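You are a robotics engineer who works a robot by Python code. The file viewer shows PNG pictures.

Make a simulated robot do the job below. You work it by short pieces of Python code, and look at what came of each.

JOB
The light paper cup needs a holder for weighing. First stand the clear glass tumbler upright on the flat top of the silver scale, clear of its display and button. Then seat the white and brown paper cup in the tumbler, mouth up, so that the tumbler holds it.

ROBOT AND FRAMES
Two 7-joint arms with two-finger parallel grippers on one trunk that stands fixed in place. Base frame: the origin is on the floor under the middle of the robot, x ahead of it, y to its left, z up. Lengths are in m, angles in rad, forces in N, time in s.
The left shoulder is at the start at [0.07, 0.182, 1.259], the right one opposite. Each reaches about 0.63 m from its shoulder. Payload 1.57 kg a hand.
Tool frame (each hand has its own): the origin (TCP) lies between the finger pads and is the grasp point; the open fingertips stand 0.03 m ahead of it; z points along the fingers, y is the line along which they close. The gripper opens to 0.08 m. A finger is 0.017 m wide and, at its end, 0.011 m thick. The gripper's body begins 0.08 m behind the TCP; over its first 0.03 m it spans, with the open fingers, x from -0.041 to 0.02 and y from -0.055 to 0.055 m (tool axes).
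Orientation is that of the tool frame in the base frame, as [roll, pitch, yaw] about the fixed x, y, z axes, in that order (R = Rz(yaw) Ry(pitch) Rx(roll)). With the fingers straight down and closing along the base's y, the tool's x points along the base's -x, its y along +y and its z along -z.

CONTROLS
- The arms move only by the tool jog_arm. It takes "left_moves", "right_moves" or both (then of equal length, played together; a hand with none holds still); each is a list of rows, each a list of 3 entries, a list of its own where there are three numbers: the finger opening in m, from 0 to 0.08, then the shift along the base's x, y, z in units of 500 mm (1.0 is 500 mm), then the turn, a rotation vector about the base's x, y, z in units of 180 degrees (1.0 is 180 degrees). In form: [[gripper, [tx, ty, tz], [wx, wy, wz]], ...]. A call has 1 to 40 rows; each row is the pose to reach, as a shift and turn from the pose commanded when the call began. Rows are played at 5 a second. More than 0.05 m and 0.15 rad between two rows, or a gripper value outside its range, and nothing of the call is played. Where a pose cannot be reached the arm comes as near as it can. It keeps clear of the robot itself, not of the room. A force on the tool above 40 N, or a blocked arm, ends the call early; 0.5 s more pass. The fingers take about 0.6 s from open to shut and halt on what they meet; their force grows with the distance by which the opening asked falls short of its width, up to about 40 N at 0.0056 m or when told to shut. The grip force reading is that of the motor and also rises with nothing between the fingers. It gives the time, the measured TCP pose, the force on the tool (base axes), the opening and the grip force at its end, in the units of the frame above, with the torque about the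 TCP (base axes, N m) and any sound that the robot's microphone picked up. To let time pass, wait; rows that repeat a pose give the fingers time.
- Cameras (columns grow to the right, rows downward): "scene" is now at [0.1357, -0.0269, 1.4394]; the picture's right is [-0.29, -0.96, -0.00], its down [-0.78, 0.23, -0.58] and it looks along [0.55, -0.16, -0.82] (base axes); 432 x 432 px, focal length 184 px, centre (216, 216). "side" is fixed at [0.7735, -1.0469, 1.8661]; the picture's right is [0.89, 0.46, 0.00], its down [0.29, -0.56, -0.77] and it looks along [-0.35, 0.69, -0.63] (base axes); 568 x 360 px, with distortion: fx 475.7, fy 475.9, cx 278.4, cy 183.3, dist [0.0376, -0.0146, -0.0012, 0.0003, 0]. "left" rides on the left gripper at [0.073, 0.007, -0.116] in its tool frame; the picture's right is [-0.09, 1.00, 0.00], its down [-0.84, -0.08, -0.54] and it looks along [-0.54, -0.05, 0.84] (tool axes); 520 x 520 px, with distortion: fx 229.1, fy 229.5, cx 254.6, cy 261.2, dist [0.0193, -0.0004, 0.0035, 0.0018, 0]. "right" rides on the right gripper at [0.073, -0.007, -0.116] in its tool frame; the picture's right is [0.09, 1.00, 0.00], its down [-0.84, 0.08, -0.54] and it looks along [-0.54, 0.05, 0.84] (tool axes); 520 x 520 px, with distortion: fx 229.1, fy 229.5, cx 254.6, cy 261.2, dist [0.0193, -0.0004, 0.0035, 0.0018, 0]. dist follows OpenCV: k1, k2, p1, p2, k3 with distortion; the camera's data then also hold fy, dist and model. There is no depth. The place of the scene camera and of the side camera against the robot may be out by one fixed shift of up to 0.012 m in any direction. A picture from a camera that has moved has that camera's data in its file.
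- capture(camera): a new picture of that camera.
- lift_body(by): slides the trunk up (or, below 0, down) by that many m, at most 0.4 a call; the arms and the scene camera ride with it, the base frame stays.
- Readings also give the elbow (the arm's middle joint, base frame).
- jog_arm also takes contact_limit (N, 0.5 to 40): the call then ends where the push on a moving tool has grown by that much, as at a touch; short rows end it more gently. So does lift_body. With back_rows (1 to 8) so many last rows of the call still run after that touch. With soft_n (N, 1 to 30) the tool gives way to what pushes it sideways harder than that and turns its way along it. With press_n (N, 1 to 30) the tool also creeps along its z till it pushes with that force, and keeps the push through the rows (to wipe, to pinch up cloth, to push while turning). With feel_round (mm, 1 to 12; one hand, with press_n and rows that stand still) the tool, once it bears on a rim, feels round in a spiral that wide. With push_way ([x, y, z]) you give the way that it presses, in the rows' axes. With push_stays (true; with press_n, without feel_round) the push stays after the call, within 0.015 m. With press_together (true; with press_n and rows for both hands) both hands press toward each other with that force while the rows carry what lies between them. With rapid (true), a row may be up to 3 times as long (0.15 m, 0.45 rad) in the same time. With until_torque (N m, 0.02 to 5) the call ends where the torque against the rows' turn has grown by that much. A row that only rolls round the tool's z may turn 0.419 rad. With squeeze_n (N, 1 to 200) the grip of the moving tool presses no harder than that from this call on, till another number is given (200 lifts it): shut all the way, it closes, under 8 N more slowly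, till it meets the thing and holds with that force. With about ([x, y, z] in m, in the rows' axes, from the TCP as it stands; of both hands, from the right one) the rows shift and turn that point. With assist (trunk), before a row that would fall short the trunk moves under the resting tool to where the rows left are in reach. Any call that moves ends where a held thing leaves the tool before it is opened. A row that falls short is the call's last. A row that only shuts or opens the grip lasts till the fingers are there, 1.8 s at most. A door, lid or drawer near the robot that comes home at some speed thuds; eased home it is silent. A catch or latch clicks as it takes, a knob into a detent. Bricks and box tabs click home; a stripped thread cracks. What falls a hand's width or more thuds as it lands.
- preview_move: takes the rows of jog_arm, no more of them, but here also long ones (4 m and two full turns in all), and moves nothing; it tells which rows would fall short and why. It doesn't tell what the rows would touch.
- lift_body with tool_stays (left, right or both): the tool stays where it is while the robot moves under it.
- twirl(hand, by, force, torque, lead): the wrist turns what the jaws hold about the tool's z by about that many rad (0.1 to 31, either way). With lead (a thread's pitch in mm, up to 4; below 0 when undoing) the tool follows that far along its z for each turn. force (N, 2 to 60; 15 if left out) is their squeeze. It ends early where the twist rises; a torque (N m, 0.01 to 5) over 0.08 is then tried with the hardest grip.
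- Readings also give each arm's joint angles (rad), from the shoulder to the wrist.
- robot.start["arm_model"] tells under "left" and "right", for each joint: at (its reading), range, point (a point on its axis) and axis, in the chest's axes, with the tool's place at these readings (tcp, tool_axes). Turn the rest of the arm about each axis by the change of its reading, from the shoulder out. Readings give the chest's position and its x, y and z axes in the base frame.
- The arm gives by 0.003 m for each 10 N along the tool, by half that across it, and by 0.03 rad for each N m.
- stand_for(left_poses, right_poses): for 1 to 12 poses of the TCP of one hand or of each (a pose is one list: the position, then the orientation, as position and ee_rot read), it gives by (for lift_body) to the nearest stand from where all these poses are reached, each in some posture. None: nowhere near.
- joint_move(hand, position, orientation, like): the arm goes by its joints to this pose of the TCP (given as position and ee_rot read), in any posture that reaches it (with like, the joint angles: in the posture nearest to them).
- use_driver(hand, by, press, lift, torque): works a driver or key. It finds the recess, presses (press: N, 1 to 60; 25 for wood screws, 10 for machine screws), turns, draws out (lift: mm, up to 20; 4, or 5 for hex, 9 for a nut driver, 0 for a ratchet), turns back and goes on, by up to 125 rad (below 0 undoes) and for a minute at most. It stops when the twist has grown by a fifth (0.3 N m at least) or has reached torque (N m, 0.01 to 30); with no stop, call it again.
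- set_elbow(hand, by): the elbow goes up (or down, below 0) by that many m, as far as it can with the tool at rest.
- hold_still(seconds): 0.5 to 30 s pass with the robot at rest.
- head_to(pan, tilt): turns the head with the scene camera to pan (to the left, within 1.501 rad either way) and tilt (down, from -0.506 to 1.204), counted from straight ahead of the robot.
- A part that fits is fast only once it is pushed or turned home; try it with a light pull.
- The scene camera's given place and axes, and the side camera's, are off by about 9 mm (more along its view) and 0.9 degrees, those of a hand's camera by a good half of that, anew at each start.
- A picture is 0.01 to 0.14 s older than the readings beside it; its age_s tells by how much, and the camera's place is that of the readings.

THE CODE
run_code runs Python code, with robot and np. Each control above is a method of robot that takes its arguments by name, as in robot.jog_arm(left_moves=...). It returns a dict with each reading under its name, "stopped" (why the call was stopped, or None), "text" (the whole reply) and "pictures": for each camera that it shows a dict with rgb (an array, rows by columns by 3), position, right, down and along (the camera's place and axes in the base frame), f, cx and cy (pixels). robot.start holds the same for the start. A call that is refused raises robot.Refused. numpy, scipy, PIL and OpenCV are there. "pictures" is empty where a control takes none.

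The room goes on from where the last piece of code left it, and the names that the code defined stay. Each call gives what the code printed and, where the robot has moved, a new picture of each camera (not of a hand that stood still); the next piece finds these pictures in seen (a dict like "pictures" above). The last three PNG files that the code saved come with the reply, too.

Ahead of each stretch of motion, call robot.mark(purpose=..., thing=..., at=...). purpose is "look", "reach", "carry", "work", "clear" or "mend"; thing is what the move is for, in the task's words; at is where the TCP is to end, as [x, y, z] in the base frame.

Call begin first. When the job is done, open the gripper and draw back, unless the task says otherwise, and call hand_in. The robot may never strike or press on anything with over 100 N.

Request:
begin()

```text
The code runs in /workdir/runs/start0.
time_s: 0.0
left_position: [0.3292, -0.0025, 1.3132]
left_ee_rot: [3.141, -0.001, -3.14]
left_contact_force: [0.7, -0.7, -0.1]
left_wrist_torque: [-0.04, 0.02, -0.02]
left_width: 0.08
left_grasp_force: 0.0
left_joint angles: [2.477, -0.152, -1.876, 0.667, -0.658, 2.009, -2.25]
left_elbow: [0.2092, 0.1274, 1.4207]
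right_position: [0.2303, -0.2367, 1.2864]
right_ee_rot: [3.14, 0.0, 3.141]
right_contact_force: [-0.4, -0.3, -0.4]
right_wrist_torque: [0.05, -0.01, -0.02]
right_width: 0.08
right_grasp_force: 0.0
right_joint angles: [0.124, 2.321, 0.585, 1.84, -0.6, 1.881, -2.519]
right_elbow: [0.0666, -0.3326, 1.42]
trunk travel left (down, up): [-0.896, 0.044]
chest position: [0.0021, -0.0011, 1.2591]
chest axes: [[1.0, 0.0004, -0.0017], [-0.0004, 1.0, 0.0014], [0.0017, -0.0014, 1.0]]
head pan, tilt: [-0.291, 0.955]
at 0 s; pictures: scene, right, left, side
```

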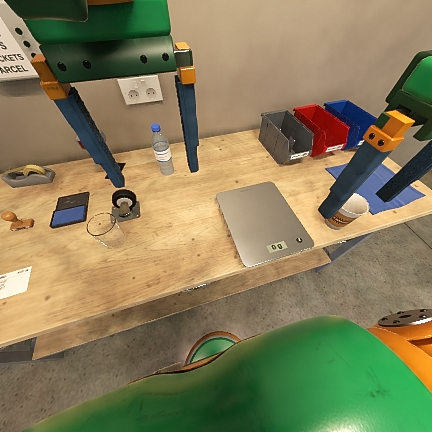

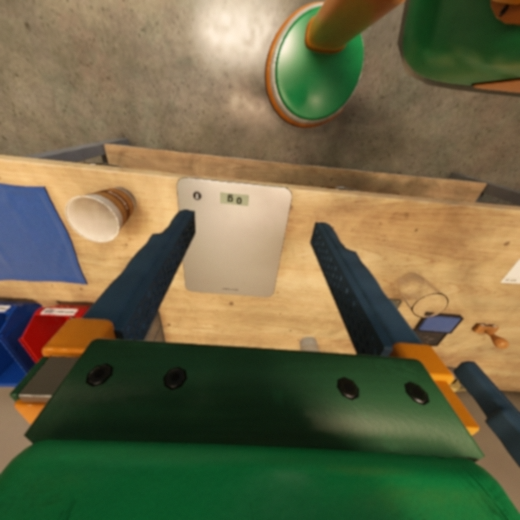

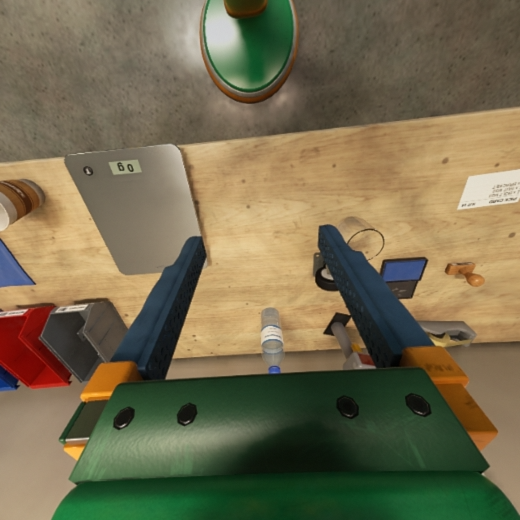

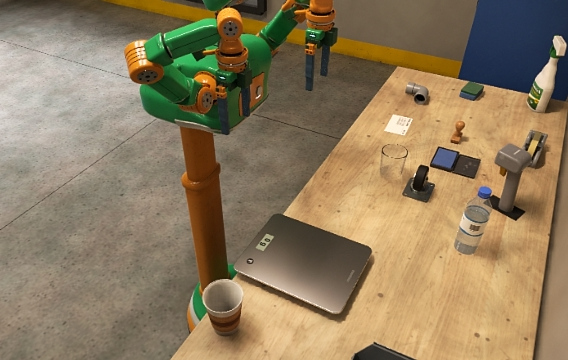

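```python
from PIL import Image
import cv2
P=robot.start['pictures']
for k,v in P.items():
    print(k,{a:(b if a!='rgb' else b.shape) for a,b in v.items()})
print({k:v for k,v in robot.start.items() if k not in('pictures',)})
def crop(p,box,s,name):
    im=Image.fromarray(p['rgb']).crop(box); im=im.resize((im.width*s,im.height*s),Image.BICUBIC); im.save(name)
crop(P['side'],(180,120,460,360),4,'a.png')
crop(P['scene'],(60,160,400,290),4,'b.png')
crop(P['left'],(0,100,480,340),3,'c.png')
```

```text
scene {'position': array([ 0.1357, -0.0269,  1.4394]), 'right': array([-2.868e-01, -9.580e-01, -9.000e-04]), 'down': array([-0.7826,  0.2348, -0.5765]), 'along': array([ 0.5525, -0.1646, -0.8171]), 'f': 183.7, 'cx': 216.0, 'cy': 216.0, 'age_s': 0.047, 'rgb': (432, 432, 3)}
right {'position': array([ 0.1573, -0.2418,  1.4024]), 'right': array([-0.0926,  0.9957,  0.0026]), 'down': array([0.8369, 0.0765, 0.5419]), 'along': array([ 0.5394,  0.0523, -0.8404]), 'f': 229.1, 'cx': 254.6, 'cy': 261.2, 'fy': 229.5, 'dist': array([ 0.0193, -0.0004,  0.0035,  0.0018,  0.    ]), 'model': 'radial', 'age_s': 0.034, 'rgb': (520, 520, 3)}
left {'position': array([0.2552, 0.0047, 1.4295]), 'right': array([ 9.00e-02,  9.96e-01, -4.00e-04]), 'down': array([ 0.8377, -0.0755,  0.5409]), 'along': array([ 0.5386, -0.049 , -0.8411]), 'f': 229.1, 'cx': 254.6, 'cy': 261.2, 'fy': 229.5, 'dist': array([ 0.0193, -0.0004,  0.0035,  0.0018,  0.    ]), 'model': 'radial', 'age_s': 0.041, 'rgb': (520, 520, 3)}
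side {'position': array([ 0.7735, -1.0469,  1.8661]), 'right': array([0.8889, 0.4582, 0.    ]), 'down': array([ 0.2899, -0.5623, -0.7744]), 'along': array([-0.3548,  0.6884, -0.6327]), 'f': 475.7, 'cx': 278.4, 'cy': 183.3, 'fy': 475.9, 'dist': array([ 0.0376, -0.0146, -0.0012,  0.0003,  0.    ]), 'model': 'radial', 'age_s': 0.02, 'rgb': (360, 568, 3)}
{'stopped': None, 'text': 'time_s: 0.0\nleft_position: [0.3292, -0.0025, 1.3132]\nleft_ee_rot: [3.141, -0.001, -3.14]\nleft_contact_force: [0.7, -0.7, -0.1]\nleft_wrist_torque: [-0.04, 0.02, -0.02]\nleft_width: 0.08\nleft_grasp_force: 0.0\nleft_joint angles: [2.477, -0.152, -1.876, 0.667, -0.658, 2.009, -2.25]\nleft_elbow: [0.2092, 0.1274, 1.4207]\nright_position: [0.2303, -0.2367, 1.2864]\nright_ee_rot: [3.14, 0.0, 3.141]\nright_contact_force: [-0.4, -0.3, -0.4]\nright_wrist_torque: [0.05, -0.01, -0.02]\nright_width: 0.08\nright_grasp_force: 0.0\nright_joint angles: [0.124, 2.321, 0.585, 1.84, -0.6, 1.881, -2.519]\nright_elbow: [0.0666, -0.3326, 1.42]\ntrunk travel left (down, up): [-0.896, 0.044]\nchest position: [0.0021, -0.0011, 1.2591]\nchest axes: [[1.0, 0.0004, -0.0017], [-0.0004, 1.0, 0.0014], [0.0017, -0.0014, 1.0]]\nhead pan, tilt: [-0.291, 0.955]', 'time_s': 0.0, 'left_position': [0.3292, -0.0025, 1.3132], 'left_ee_rot': [3.141, -0.001, -3.14], 'left_contact_force': [0.7, -0.7, -0.1], 'left_wrist_torque': [-0.04, 0.02, -0.02], 'left_width': 0.08, 'left_grasp_force': 0.0, 'left_joint angles': [2.477, -0.152, -1.876, 0.667, -0.658, 2.009, -2.25], 'left_elbow': [0.2092, 0.1274, 1.4207], 'right_position': [0.2303, -0.2367, 1.2864], 'right_ee_rot': [3.14, 0.0, 3.141], 'right_contact_force': [-0.4, -0.3, -0.4], 'right_wrist_torque': [0.05, -0.01, -0.02], 'right_width': 0.08, 'right_grasp_force': 0.0, 'right_joint angles':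 [0.124, 2.321, 0.585, 1.84, -0.6, 1.881, -2.519], 'right_elbow': [0.0666, -0.3326, 1.42], 'trunk travel left (down, up)': [-0.896, 0.044], 'chest position': [0.0021, -0.0011, 1.2591], 'chest axes': [[1.0, 0.0004, -0.0017], [-0.0004, 1.0, 0.0014], [0.0017, -0.0014, 1.0]], 'head pan, tilt': [-0.291, 0.955], 'arm_model': {'left': {'at': [2.4761, -0.15254, -1.87588, 0.66706, -0.65729, 2.00852, -2.2506], 'range': [[-1.15192, 2.96706], [-0.40143, 2.56563], [-2.56563, 2.56563], [0.03491, 2.51327], [-2.86234, 2.86234], [-2.00713, 2.00713], [-3.00197, 3.00197]], 'point': [[0.0678, 0.1316, -0.0003], [0.0678, 0.1838, -0.0003], [0.1077, 0.1739, 0.0507], [0.2041, 0.1298, 0.1631], [0.2467, 0.099, 0.2067], [0.3247, 0.0027, 0.2653], [0.3249, 0.0026, 0.2103]], 'axis': [[0.0, -1.0, 0.0014], [-0.7877, 0.0009, 0.616], [-0.6089, 0.1508, -0.7788], [0.7795, 0.2961, -0.5521], [-0.5695, 0.7021, -0.4275], [0.7765, 0.6301, 0.0004], [-0.0028, 0.0028, 1.0]], 'slides': [False, False, False, False, False, False, False], 'tcp': [0.3253, 0.0021, 0.0553], 'tool_axes': [[-1.0, -0.0019, -0.0028], [-0.0019, 1.0, -0.0028], [0.0028, -0.0028, -1.0]]}, 'right': {'at': [0.12339, 2.32146, 0.58399, 1.83905, -0.60074, 1.88059, -2.51799], 'range': [[-1.15192, 2.96706], [-0.40143, 2.56563], [-2.56563, 2.56563], [0.03491, 2.51327], [-2.86234, 2.86234], [-2.00713, 2.00713], [-3.00197, 3.00197]], 'point': [[0.0678, -0.128, 0.0001], [0.0678, -0.1802, 0.0002], [0.0622, -0.2281, 0.0446], [0.0666, -0.3313, 0.1595], [0.1192, -0.3089, 0.1968], [0.2251, -0.2326, 0.2388], [0.2252, -0.2327, 0.1838]], 'axis': [[0.0, -1.0, 0.0014], [-0.9922, -0.0002, -0.1248], [-0.0851, -0.7303, 0.6778], [-0.6232, 0.5698, 0.5357], [0.7722, 0.5569, 0.3059], [-0.5842, 0.8116, -0.003], [0.0027, -0.0018, -1.0]], 'slides': [False, False, False, False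, False, False, False], 'tcp': [0.2256, -0.2329, 0.0288], 'tool_axes': [[-1.0, -0.0002, -0.0027], [-0.0002, 1.0, -0.0018], [0.0027, -0.0018, -1.0]]}}}
at 0 s; pictures: a.png, b.png, c.png
```

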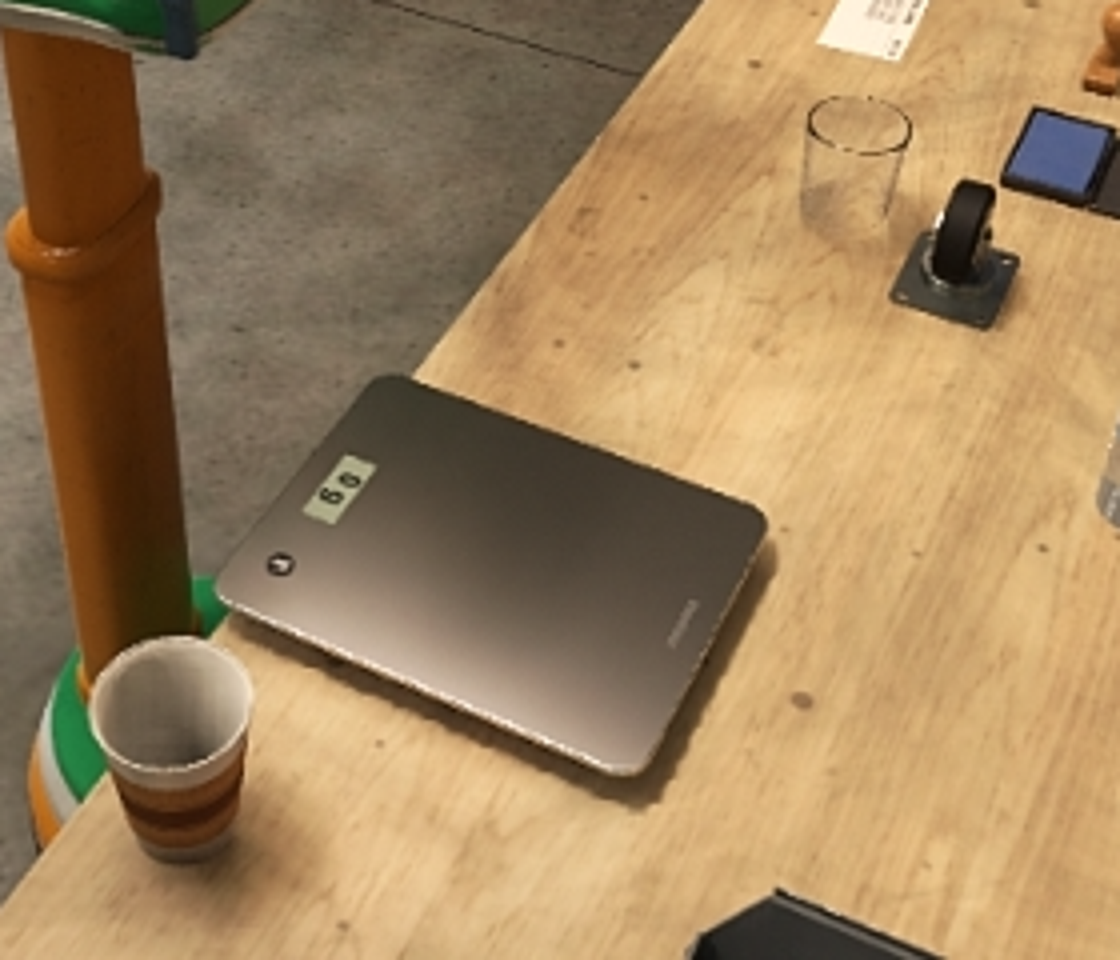

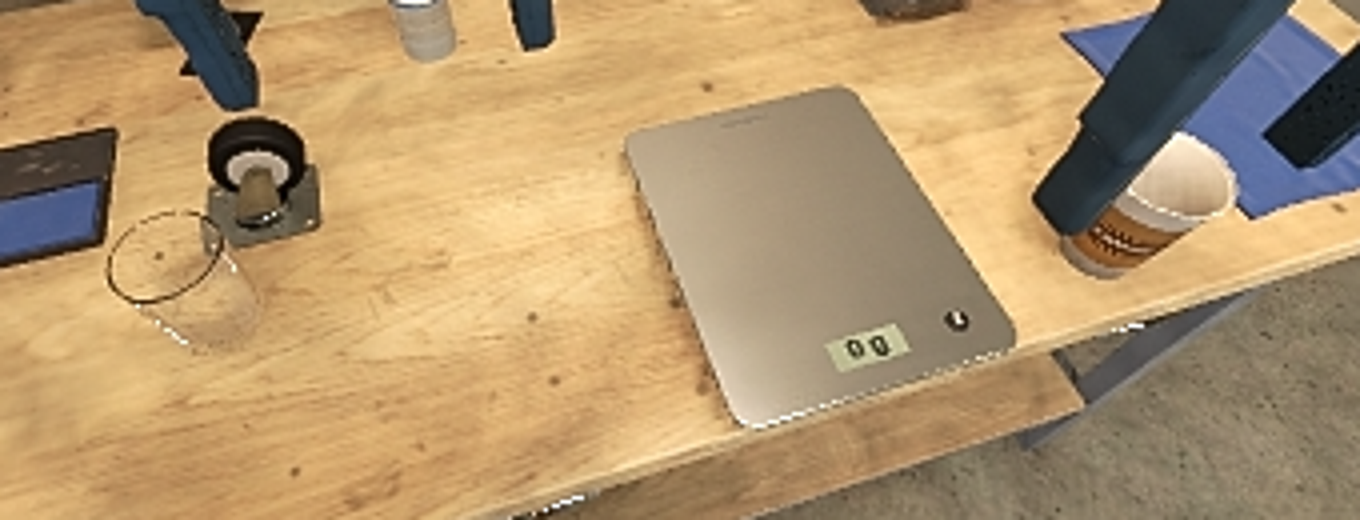

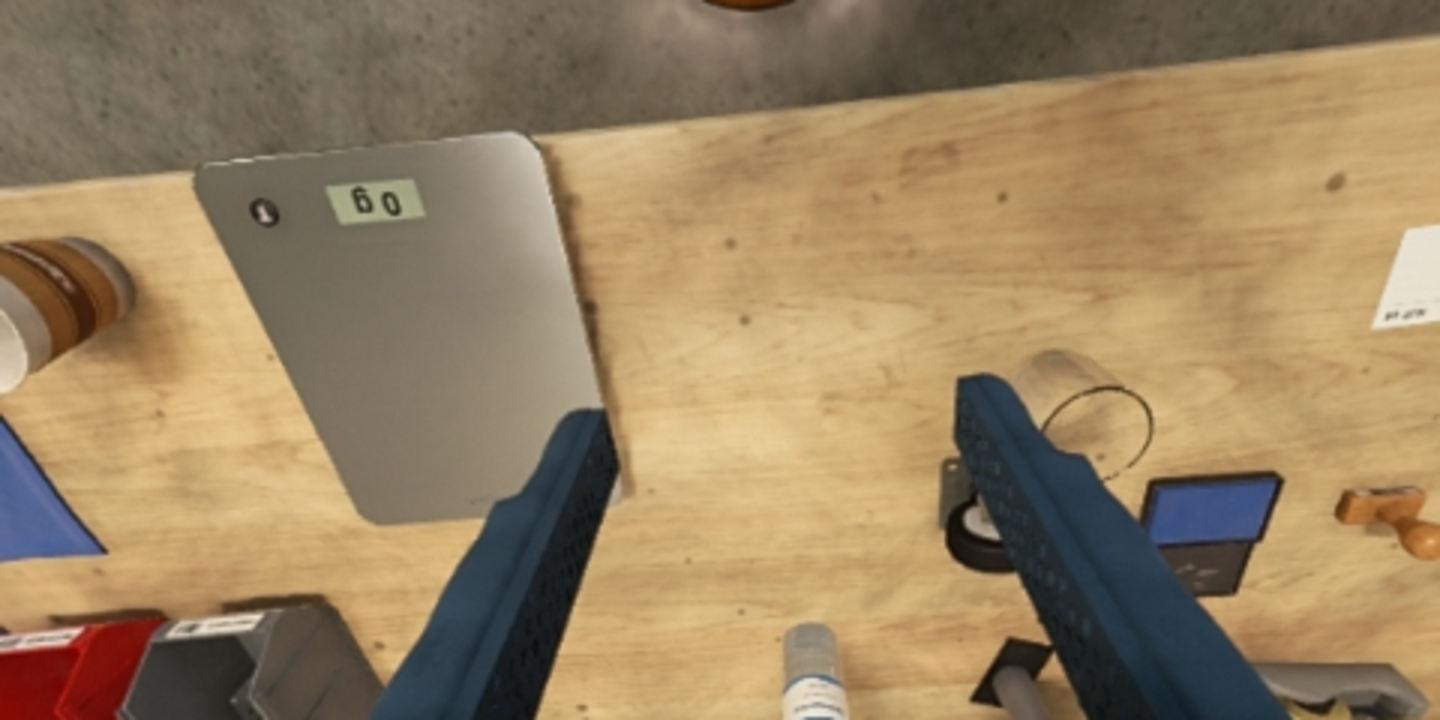

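```python
crop(P['right'],(40,160,310,310),5,'a.png')
crop(P['right'],(370,250,480,350),8,'b.png')
crop(P['side'],(365,130,445,210),12,'c.png')
```

```text
at 0 s; pictures: a.png, b.png, c.png
```

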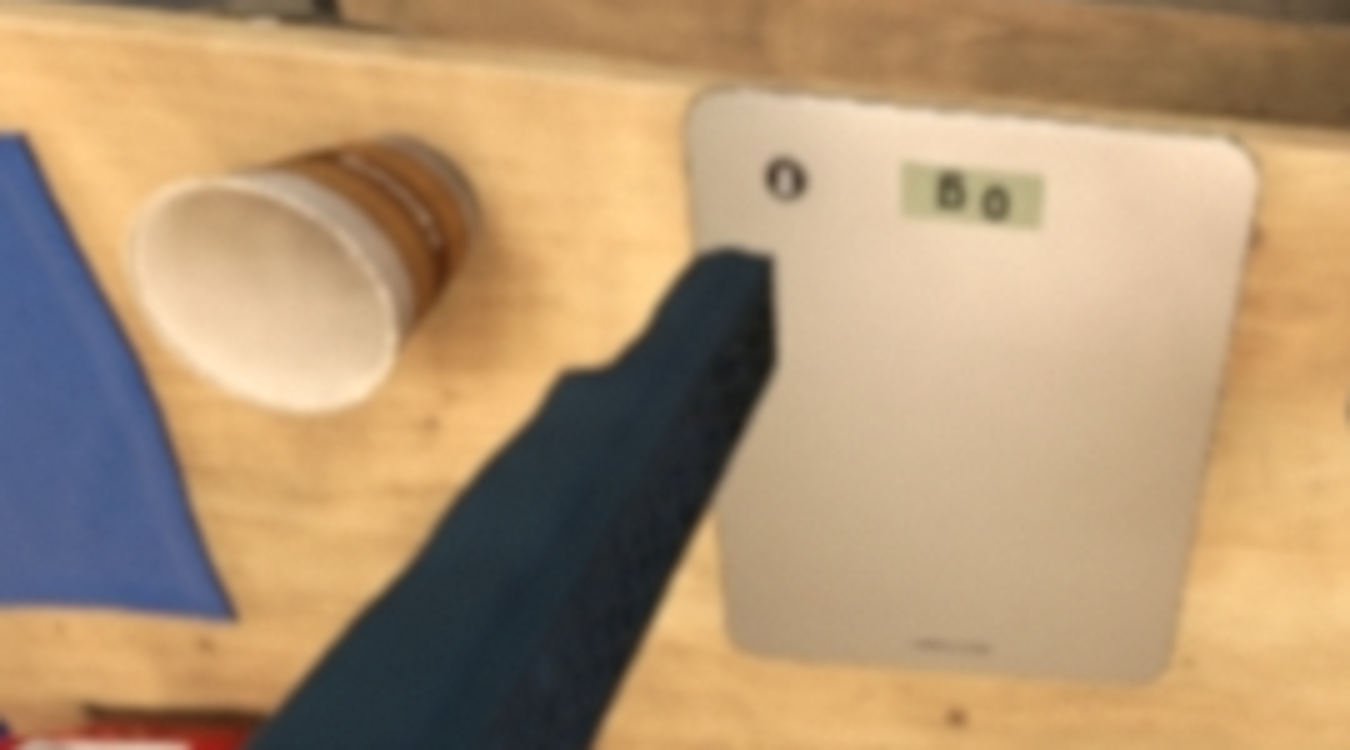

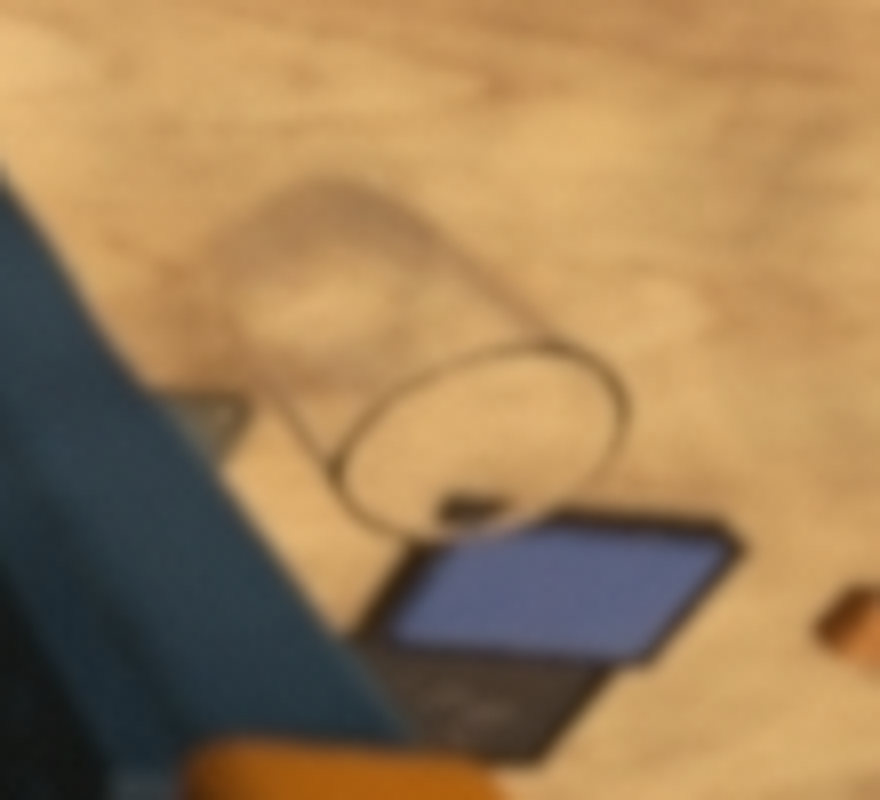

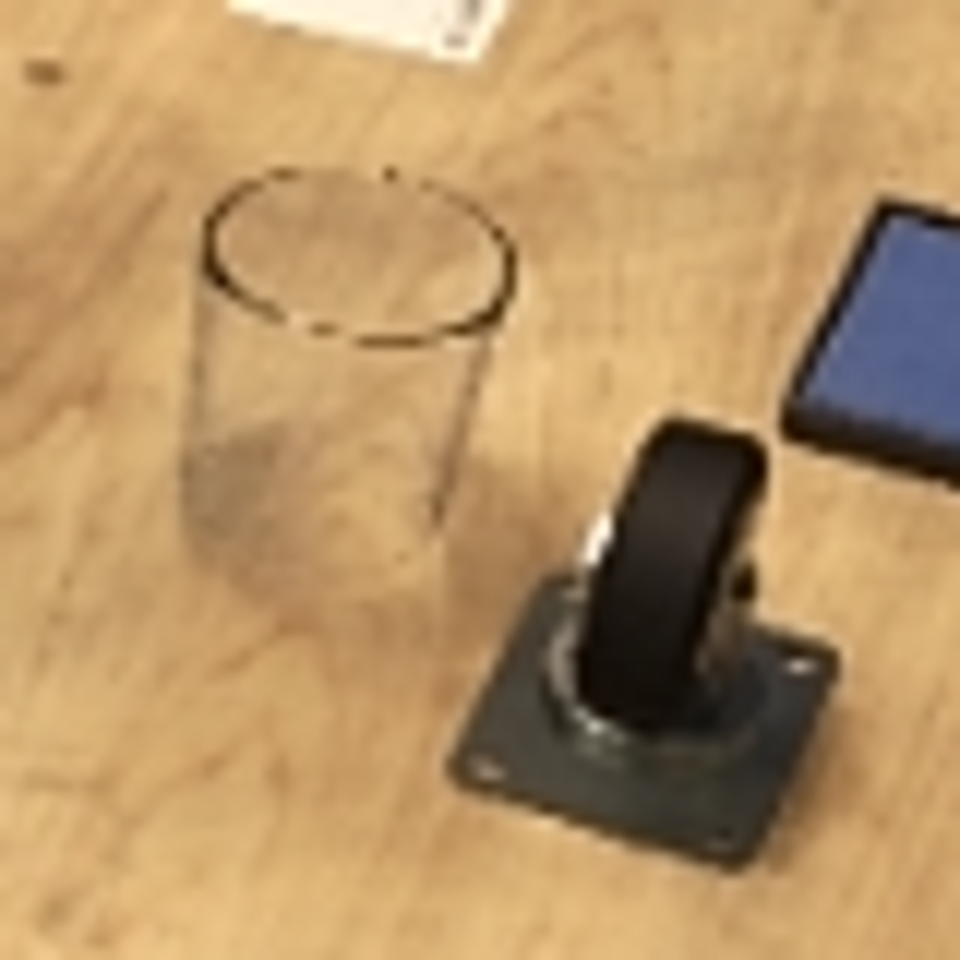

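```python
from scipy.optimize import least_squares
from scipy.spatial.transform import Rotation as Rot
def cam(p):
    K=np.array([[p['f'],0,p['cx']],[0,p.get('fy',p['f']),p['cy']],[0,0,1.]])
    R=np.array([p['right'],p['down'],p['along']]).T
    u,_,vt=np.linalg.svd(R); R=u@vt
    return dict(K=K,d=np.array(p.get('dist',np.zeros(5)),float),R=R,t=np.array(p['position'],float))
def proj(c,X):
    X=np.atleast_2d(np.array(X,float)); Y=(X-c['t'])@c['R']
    return cv2.projectPoints(Y.reshape(-1,1,3),np.zeros(3),np.zeros(3),c['K'],c['d'])[0].reshape(-1,2)
def ray(c,uv):
    n=cv2.undistortPoints(np.array(uv,float).reshape(-1,1,2),c['K'],c['d']).reshape(-1,2)
    d=np.c_[n,np.ones(len(n))]@c['R'].T
    return d/np.linalg.norm(d,axis=1,keepdims=True)
def onz(c,uv,z):
    d=ray(c,uv); return c['t']+d*((z-c['t'][2])/d[:,2])[:,None]
def tri(obs,C):
    A=np.zeros((3,3));b=np.zeros(3)
    for k,uv in obs.items():
        d=ray(C[k],uv)[0];M=np.eye(3)-np.outer(d,d);A+=M;b+=M@C[k]['t']
    X=np.linalg.solve(A,b)
    return X,{k:np.round(proj(C[k],X)[0]-uv,1).tolist() for k,uv in obs.items()}
C={k:cam(v) for k,v in P.items()}
sd=lambda x,y:(180+x/4,120+y/4); sc=lambda x,y:(60+x/4,160+y/4); lf=lambda x,y:(x/3,100+y/3); rt=lambda x,y:(40+x/5,160+y/5)
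rt2=lambda x,y:(370+x/8,250+y/8); sd2=lambda x,y:(365+x/12,130+y/12)
F={'button':dict(side=sd(280,564),scene=sc(957,320),left=lf(264,212),right=rt(786,179)),
'disp':dict(side=sd(340,489),scene=sc(868,348),left=lf(375,201),right=rt(973,196)),
'logo':dict(side=sd(682,623),scene=sc(745,121),right=rt(952,646)),
'knot':dict(side=sd(801,700),scene=sc(707,87),right=rt(957,716)),
'k1':dict(side=sd(559,343),scene=sc(554,381),left=lf(730,243)),
'k2':dict(side=sd(634,365),scene=sc(532,317),left=lf(744,320)),
'k3':dict(side=sd(754,64),left=lf(1335,182)),
'grim':dict(side=sd2(361,257),scene=sc(165,257),right=rt2(481,443)),
'crim':dict(side=sd(171,703),right=rt(264,294)),
'cloth':dict(scene=sc(1060,34),left=lf(107,553),right=rt(237,619)),
}
for n,o in F.items():
    X,r=tri(o,C);print(n,X.round(4),r)
crop(P['left'],(300,200,440,310),8,'a.png')
crop(P['scene'],(70,180,160,260),12,'b.png')
crop(P['side'],(190,268,260,345),12,'c.png')
```

```text
button [ 0.3206 -0.3471  0.9272] {'side': [-3.2, 0.2], 'scene': [-1.8, 0.2], 'left': [-0.5, -1.6], 'right': [-0.2, 4.1]}
disp [ 0.3211 -0.2697  0.925 ] {'side': [-3.6, 0.3], 'scene': [-2.3, -0.2], 'left': [-0.1, -1.3], 'right': [-0.7, 3.9]}
logo [ 0.5696 -0.2704  0.9209] {'side': [-3.1, 1.0], 'scene': [-1.7, 0.2], 'right': [-0.7, 2.1]}
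knot [ 0.6519 -0.2669  0.8885] {'side': [-2.6, 1.0], 'scene': [-1.2, 0.4], 'right': [-0.5, 2.0]}
k1 [ 0.3829 -0.0339  0.8918] {'side': [-3.1, 1.0], 'scene': [-2.5, -1.4], 'left': [-0.4, 0.9]}
k2 [ 0.4438 -0.0298  0.8909] {'side': [-2.7, 1.1], 'scene': [-2.2, -1.2], 'left': [-0.5, 0.7]}
k3 [0.3877 0.4188 0.879 ] {'side': [-1.6, 1.0], 'left': [2.2, 2.3]}
grim [0.5278 0.2311 0.9718] {'side': [-2.4, 1.5], 'scene': [-3.9, -0.6], 'right': [-2.6, 1.2]}
crim [ 0.354  -0.5186  1.0018] {'side': [-3.2, 0.3], 'right': [3.3, 3.1]}
cloth [ 0.6232 -0.6882  0.8778] {'scene': [-0.5, 0.7], 'left': [0.1, -1.6], 'right': [-1.5, 2.6]}
at 0 s; pictures: a.png, b.png, c.png
```

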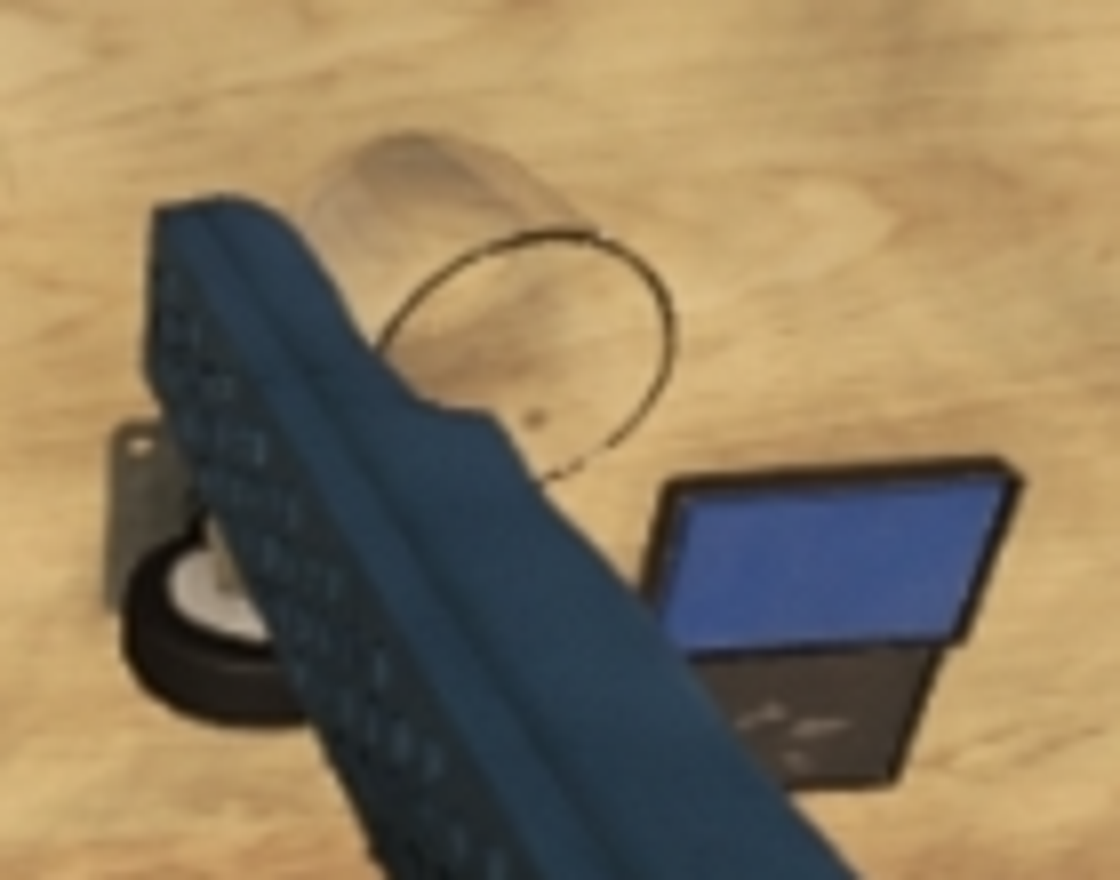

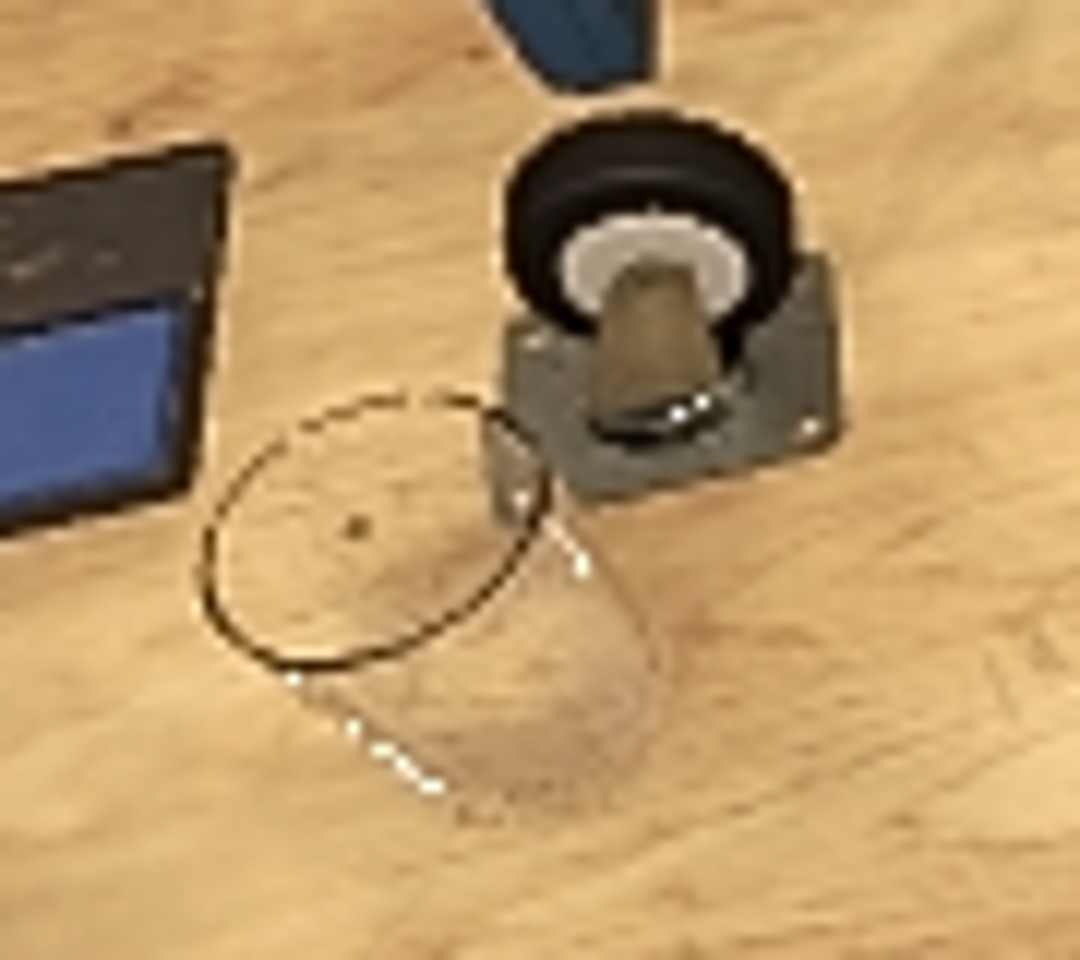

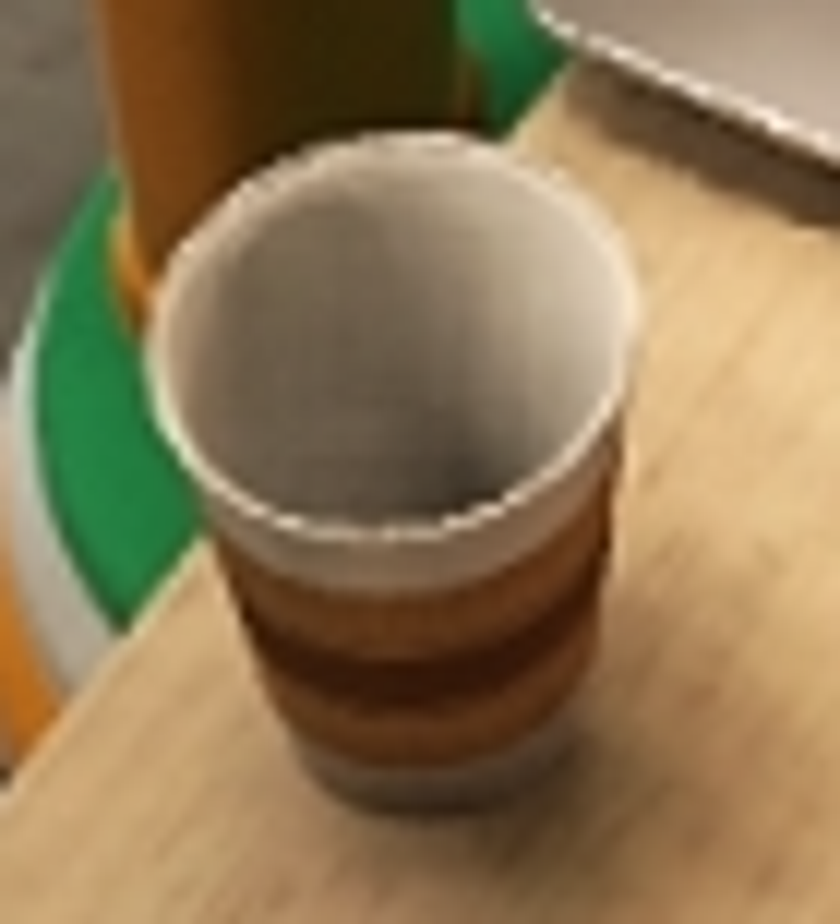

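```python
lf2=lambda x,y:(300+x/8,200+y/8); sc2=lambda x,y:(70+x/12,180+y/12); sd3=lambda x,y:(190+x/12,268+y/12)
F.pop('grim');F.pop('crim')
F['k4']=dict(scene=sc2(357,527),left=lf2(535,418))
F['hole']=dict(scene=sc2(807,426),left=lf2(141,444),side=sd2(487,771))
F['paper']=dict(side=sd2(478,63),left=lf(1371,329))
plane={'button':None,'disp':'s','logo':'s','knot':'t','k1':'t','k2':'t','k3':'t','k4':'t','cloth':'t','paper':'t','hole':None}
circ={'g':dict(side=[sd2(*p) for p in [(208,248),(228,199),(270,175),(390,176),(480,216),(511,268),(485,318),(380,341),(320,331),(235,293)]],
 scene=[sc2(*p) for p in [(207,570),(230,495),(310,428),(390,402),(470,403),(535,445),(545,490),(490,585),(410,642),(310,668),(235,640)]],
 left=[lf2(*p) for p in [(385,345),(430,285),(490,247),(555,234),(620,250),(662,295),(670,345),(650,405),(612,443),(565,472)]],
 right=[rt2(*p) for p in [(337,470),(370,410),(450,362),(540,346),(600,370),(625,412),(605,465),(390,535),(350,505)]]),
 'c':dict(side=[sd3(*p) for p in [(148,355),(180,250),(280,165),(410,130),(520,158),(605,225),(640,310),(615,410),(520,500),(380,540),(250,512),(175,440)]],
 right=[rt(*p) for p in [(130,255),(155,200),(215,176),(300,195),(365,250),(398,320),(380,385),(310,413),(220,390),(155,325)]],
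 scene=[sc(*p) for p in [(1180,131),(1215,150),(1237,185),(1225,212),(1190,220),(1150,208)]])}
def adj(c,v):
    c=dict(c);c['t']=c['t']+c['R']@v[:3];c['R']=c['R']@Rot.from_rotvec(v[3:]).as_matrix();return c
def circ_res(c,uv,ctr,r):
    uv=np.array(uv,float);X=onz(c,uv,ctr[2]);d=X-ctr;a=np.arctan2(d[:,1],d[:,0])
    f=lambda a:proj(c,ctr+r*np.c_[np.cos(a),np.sin(a),0*a])
    p=f(a);t=f(a+1e-3)-p;t/=np.linalg.norm(t,axis=1,keepdims=True)
    e=uv-p;return e[:,0]*t[:,1]-e[:,1]*t[:,0]
names=['side','scene','left','right'];fn=list(F)
sig={'side':[.007]*3+[.009]*3,'scene':[.007]*3+[.009]*3,'left':[.003]*3+[.006]*3,'right':[.003]*3+[.006]*3}
def unpack(x):
    CC={n:adj(C[n],x[6*i:6*i+6]) for i,n in enumerate(names)}
    return CC,x[24],x[25],x[26:30],x[30:34],x[34:].reshape(-1,3)
def res(x):
    CC,zt,zs,g,c,X=unpack(x);r=[x[:24]/np.concatenate([sig[n] for n in names])]
    for n,Xi in zip(fn,X):
        for k,uv in F[n].items(): r.append((proj(CC[k],Xi)[0]-uv)/.4)
        if plane[n]: r.append([(Xi[2]-(zt if plane[n]=='t' else zs))/.001])
    for n,q in(('g',g),('c',c)):
        for k,uv in circ[n].items(): r.append(circ_res(CC[k],uv,q[:3],q[3])/.6)
    return np.concatenate(r)
x0=np.r_[np.zeros(24),.89,.92,.528,.231,.972,.04,.354,-.519,1.0,.045,np.concatenate([tri(F[n],C)[0] for n in fn])]
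s=least_squares(res,x0,loss='soft_l1',x_scale=.01);CC,zt,zs,g,c,X=unpack(s.x)
sd_=np.sqrt(np.diag(np.linalg.inv(s.jac.T@s.jac)))
print(s.cost,len(s.fun));print(s.x[:24].reshape(4,6).round(4));print(zt,zs,g,c,sd_[24:34].round(4))
for n,Xi in zip(fn,X):print(n,Xi.round(4))
print('scale',onz(CC['side'],[sd(385,365),sd(205,600),sd(635,787),sd(778,512)],zs))
def overlay(p,c,box,s,name,curves):
    im=Image.fromarray(p['rgb']).crop(box); im=np.array(im.resize((im.width*s,im.height*s),Image.BICUBIC))
    for X in curves:
        for u in (proj(c,X)-box[:2])*s: cv2.circle(im,tuple(int(round(a)) for a in u),1,(0,255,255),-1)
    if name: Image.fromarray(im).save(name)
    return im
aa=np.linspace(0,2*np.pi,50)
ring=lambda x,y,z,r:np.c_[x+r*np.cos(aa),y+r*np.sin(aa),z+0*aa]
cur=[ring(*g),ring(g[0],g[1],zt,.035),ring(*c),ring(c[0],c[1],zt,.03)]
Image.fromarray(np.hstack([overlay(P['side'],CC['side'],(365,130,425,190),8,None,cur),overlay(P['scene'],CC['scene'],(75,200,135,260),8,None,cur),overlay(P['left'],CC['left'],(330,205,390,265),8,None,cur)])).save('a.png')
Image.fromarray(np.hstack([overlay(P['side'],CC['side'],(190,268,260,348),7,None,cur),overlay(P['scene'],CC['scene'],(310,170,380,250),7,None,cur),overlay(P['right'],CC['right'],(60,175,145,255),7,None,cur)])).save('b.png')
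```

```text
12.962638426130741 165
[[ 0.0004 -0.0017 -0.0006 -0.0016 -0.0112 -0.0071]
 [-0.0067 -0.0013 -0.0043 -0.0053  0.002   0.0065]
 [-0.0005 -0.0031 -0.0001  0.0037 -0.0033  0.0056]
 [-0.0009  0.0018  0.0009 -0.0033 -0.0011 -0.0026]]
0.8922242127267931 0.9236050750763138 [0.51767623 0.22137126 0.98393816 0.03950417] [ 0.35369785 -0.52201026  1.00552738  0.04575614] [0.0049 0.0046 0.004  0.0043 0.0045 0.0004 0.0033 0.0034 0.004  0.0004]
button [ 0.3168 -0.3483  0.9251]
disp [ 0.3171 -0.2704  0.9236]
logo [ 0.5649 -0.27    0.9236]
knot [ 0.6462 -0.2665  0.8921]
k1 [ 0.3755 -0.0332  0.8923]
k2 [ 0.4359 -0.0293  0.8924]
k3 [0.3767 0.4004 0.8922]
cloth [ 0.6079 -0.6723  0.8921]
k4 [0.593  0.2744 0.8923]
hole [0.5911 0.1441 0.8917]
paper [0.4925 0.4659 0.8922]
scale [[ 0.28601432 -0.14654839  0.92360508]
 [ 0.28885135 -0.39545646  0.92360508]
 [ 0.58532576 -0.39669515  0.92360508]
 [ 0.58713194 -0.15085811  0.92360508]]
at 0 s; pictures: a.png, b.png
```

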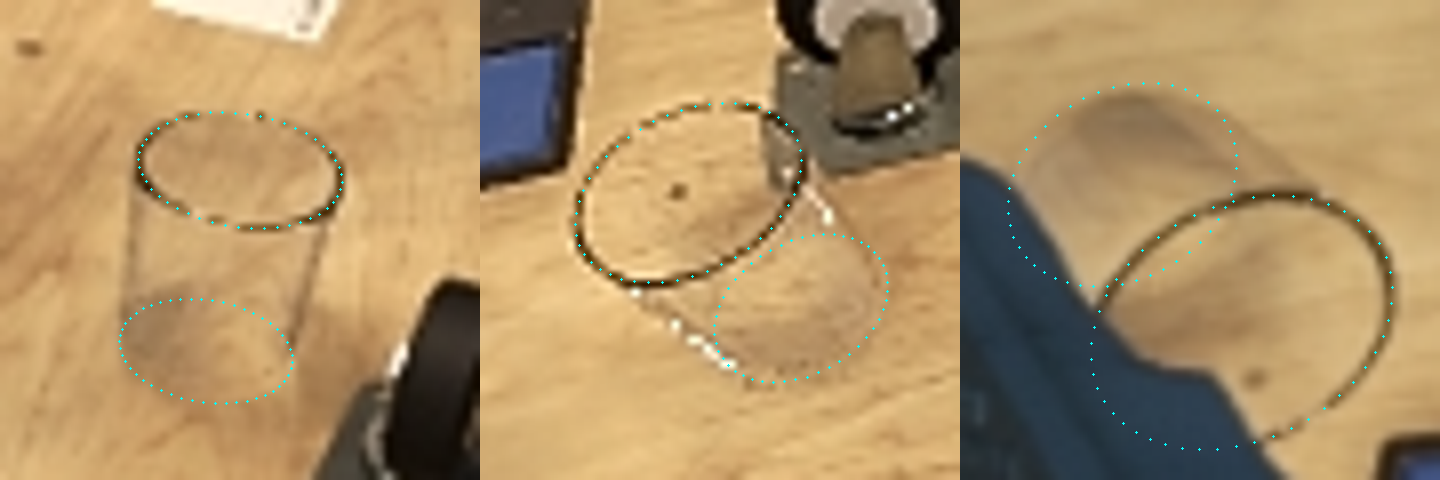

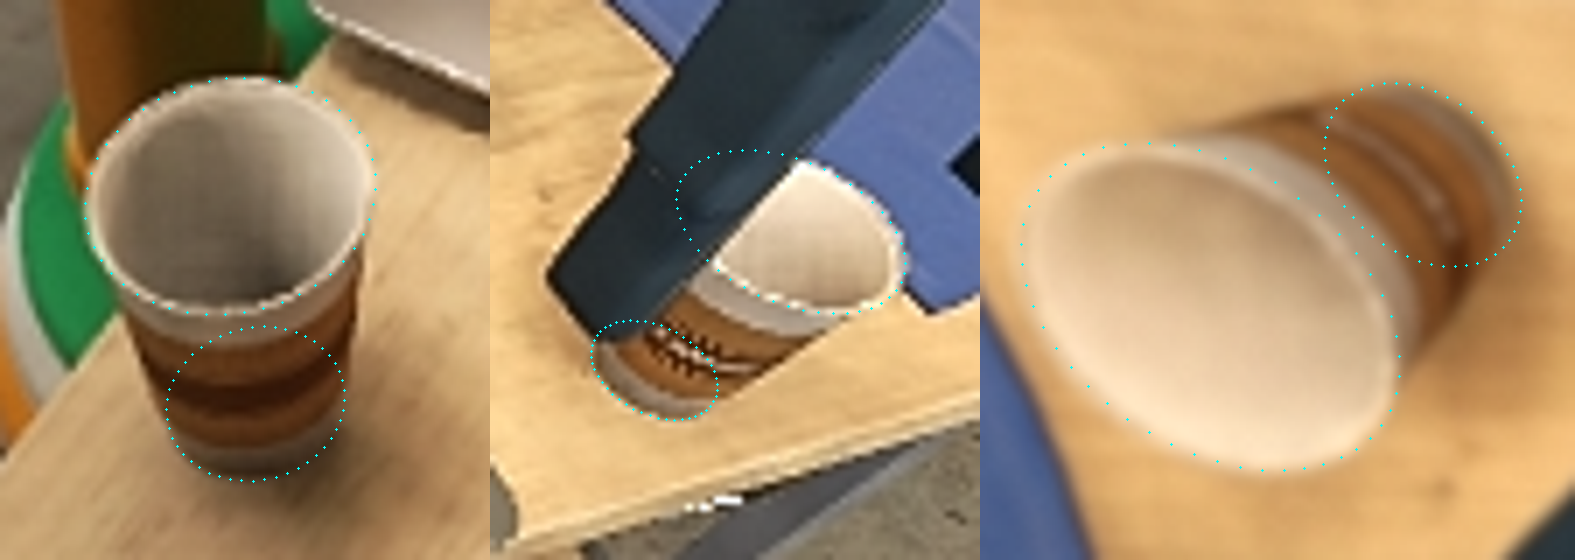

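```python
crop(P['side'],(170,0,360,150),7,'a.png')
crop(P['left'],(50,200,280,490),4,'b.png')
crop(P['left'],(280,200,510,490),4,'c.png')
R0=Rot.from_euler('xyz',[np.pi,0,np.pi])
def ori(th,yaw,roll=0,lean=0):
    return Rot.from_euler('z',yaw,degrees=True)*Rot.from_euler('x',lean,degrees=True)*Rot.from_euler('y',-th,degrees=True)*R0*Rot.from_euler('z',roll,degrees=True)
pose=lambda p,R:[float(a) for a in list(p)+list(R.as_euler('xyz'))]
for roll in(0,180):
  for th in (45,52,60):
    for pl in [(0.44,-0.27),(0.43,-0.25),(0.42,-0.23)]:
        r=robot.stand_for(left_poses=[pose((0.518,0.221,0.93),ori(th,0,roll)),pose((*pl,0.96),ori(th,-55,roll))])
        print(roll,th,pl,r['text'][:200])
```

```text
0 45 (0.44, -0.27) by: None
0 45 (0.43, -0.25) by: None
0 45 (0.42, -0.23) by: -0.1
0 52 (0.44, -0.27) by: None
0 52 (0.43, -0.25) by: -0.2
0 52 (0.42, -0.23) by: -0.2
0 60 (0.44, -0.27) by: None
0 60 (0.43, -0.25) by: -0.2
0 60 (0.42, -0.23) by: -0.2
180 45 (0.44, -0.27) by: None
180 45 (0.43, -0.25) by: None
180 45 (0.42, -0.23) by: -0.1
180 52 (0.44, -0.27) by: None
180 52 (0.43, -0.25) by: -0.2
180 52 (0.42, -0.23) by: -0.2
180 60 (0.44, -0.27) by: None
180 60 (0.43, -0.25) by: -0.2
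180 60 (0.42, -0.23) by: -0.2
at 0 s; pictures: scene, side, a.png, b.png, c.png
```

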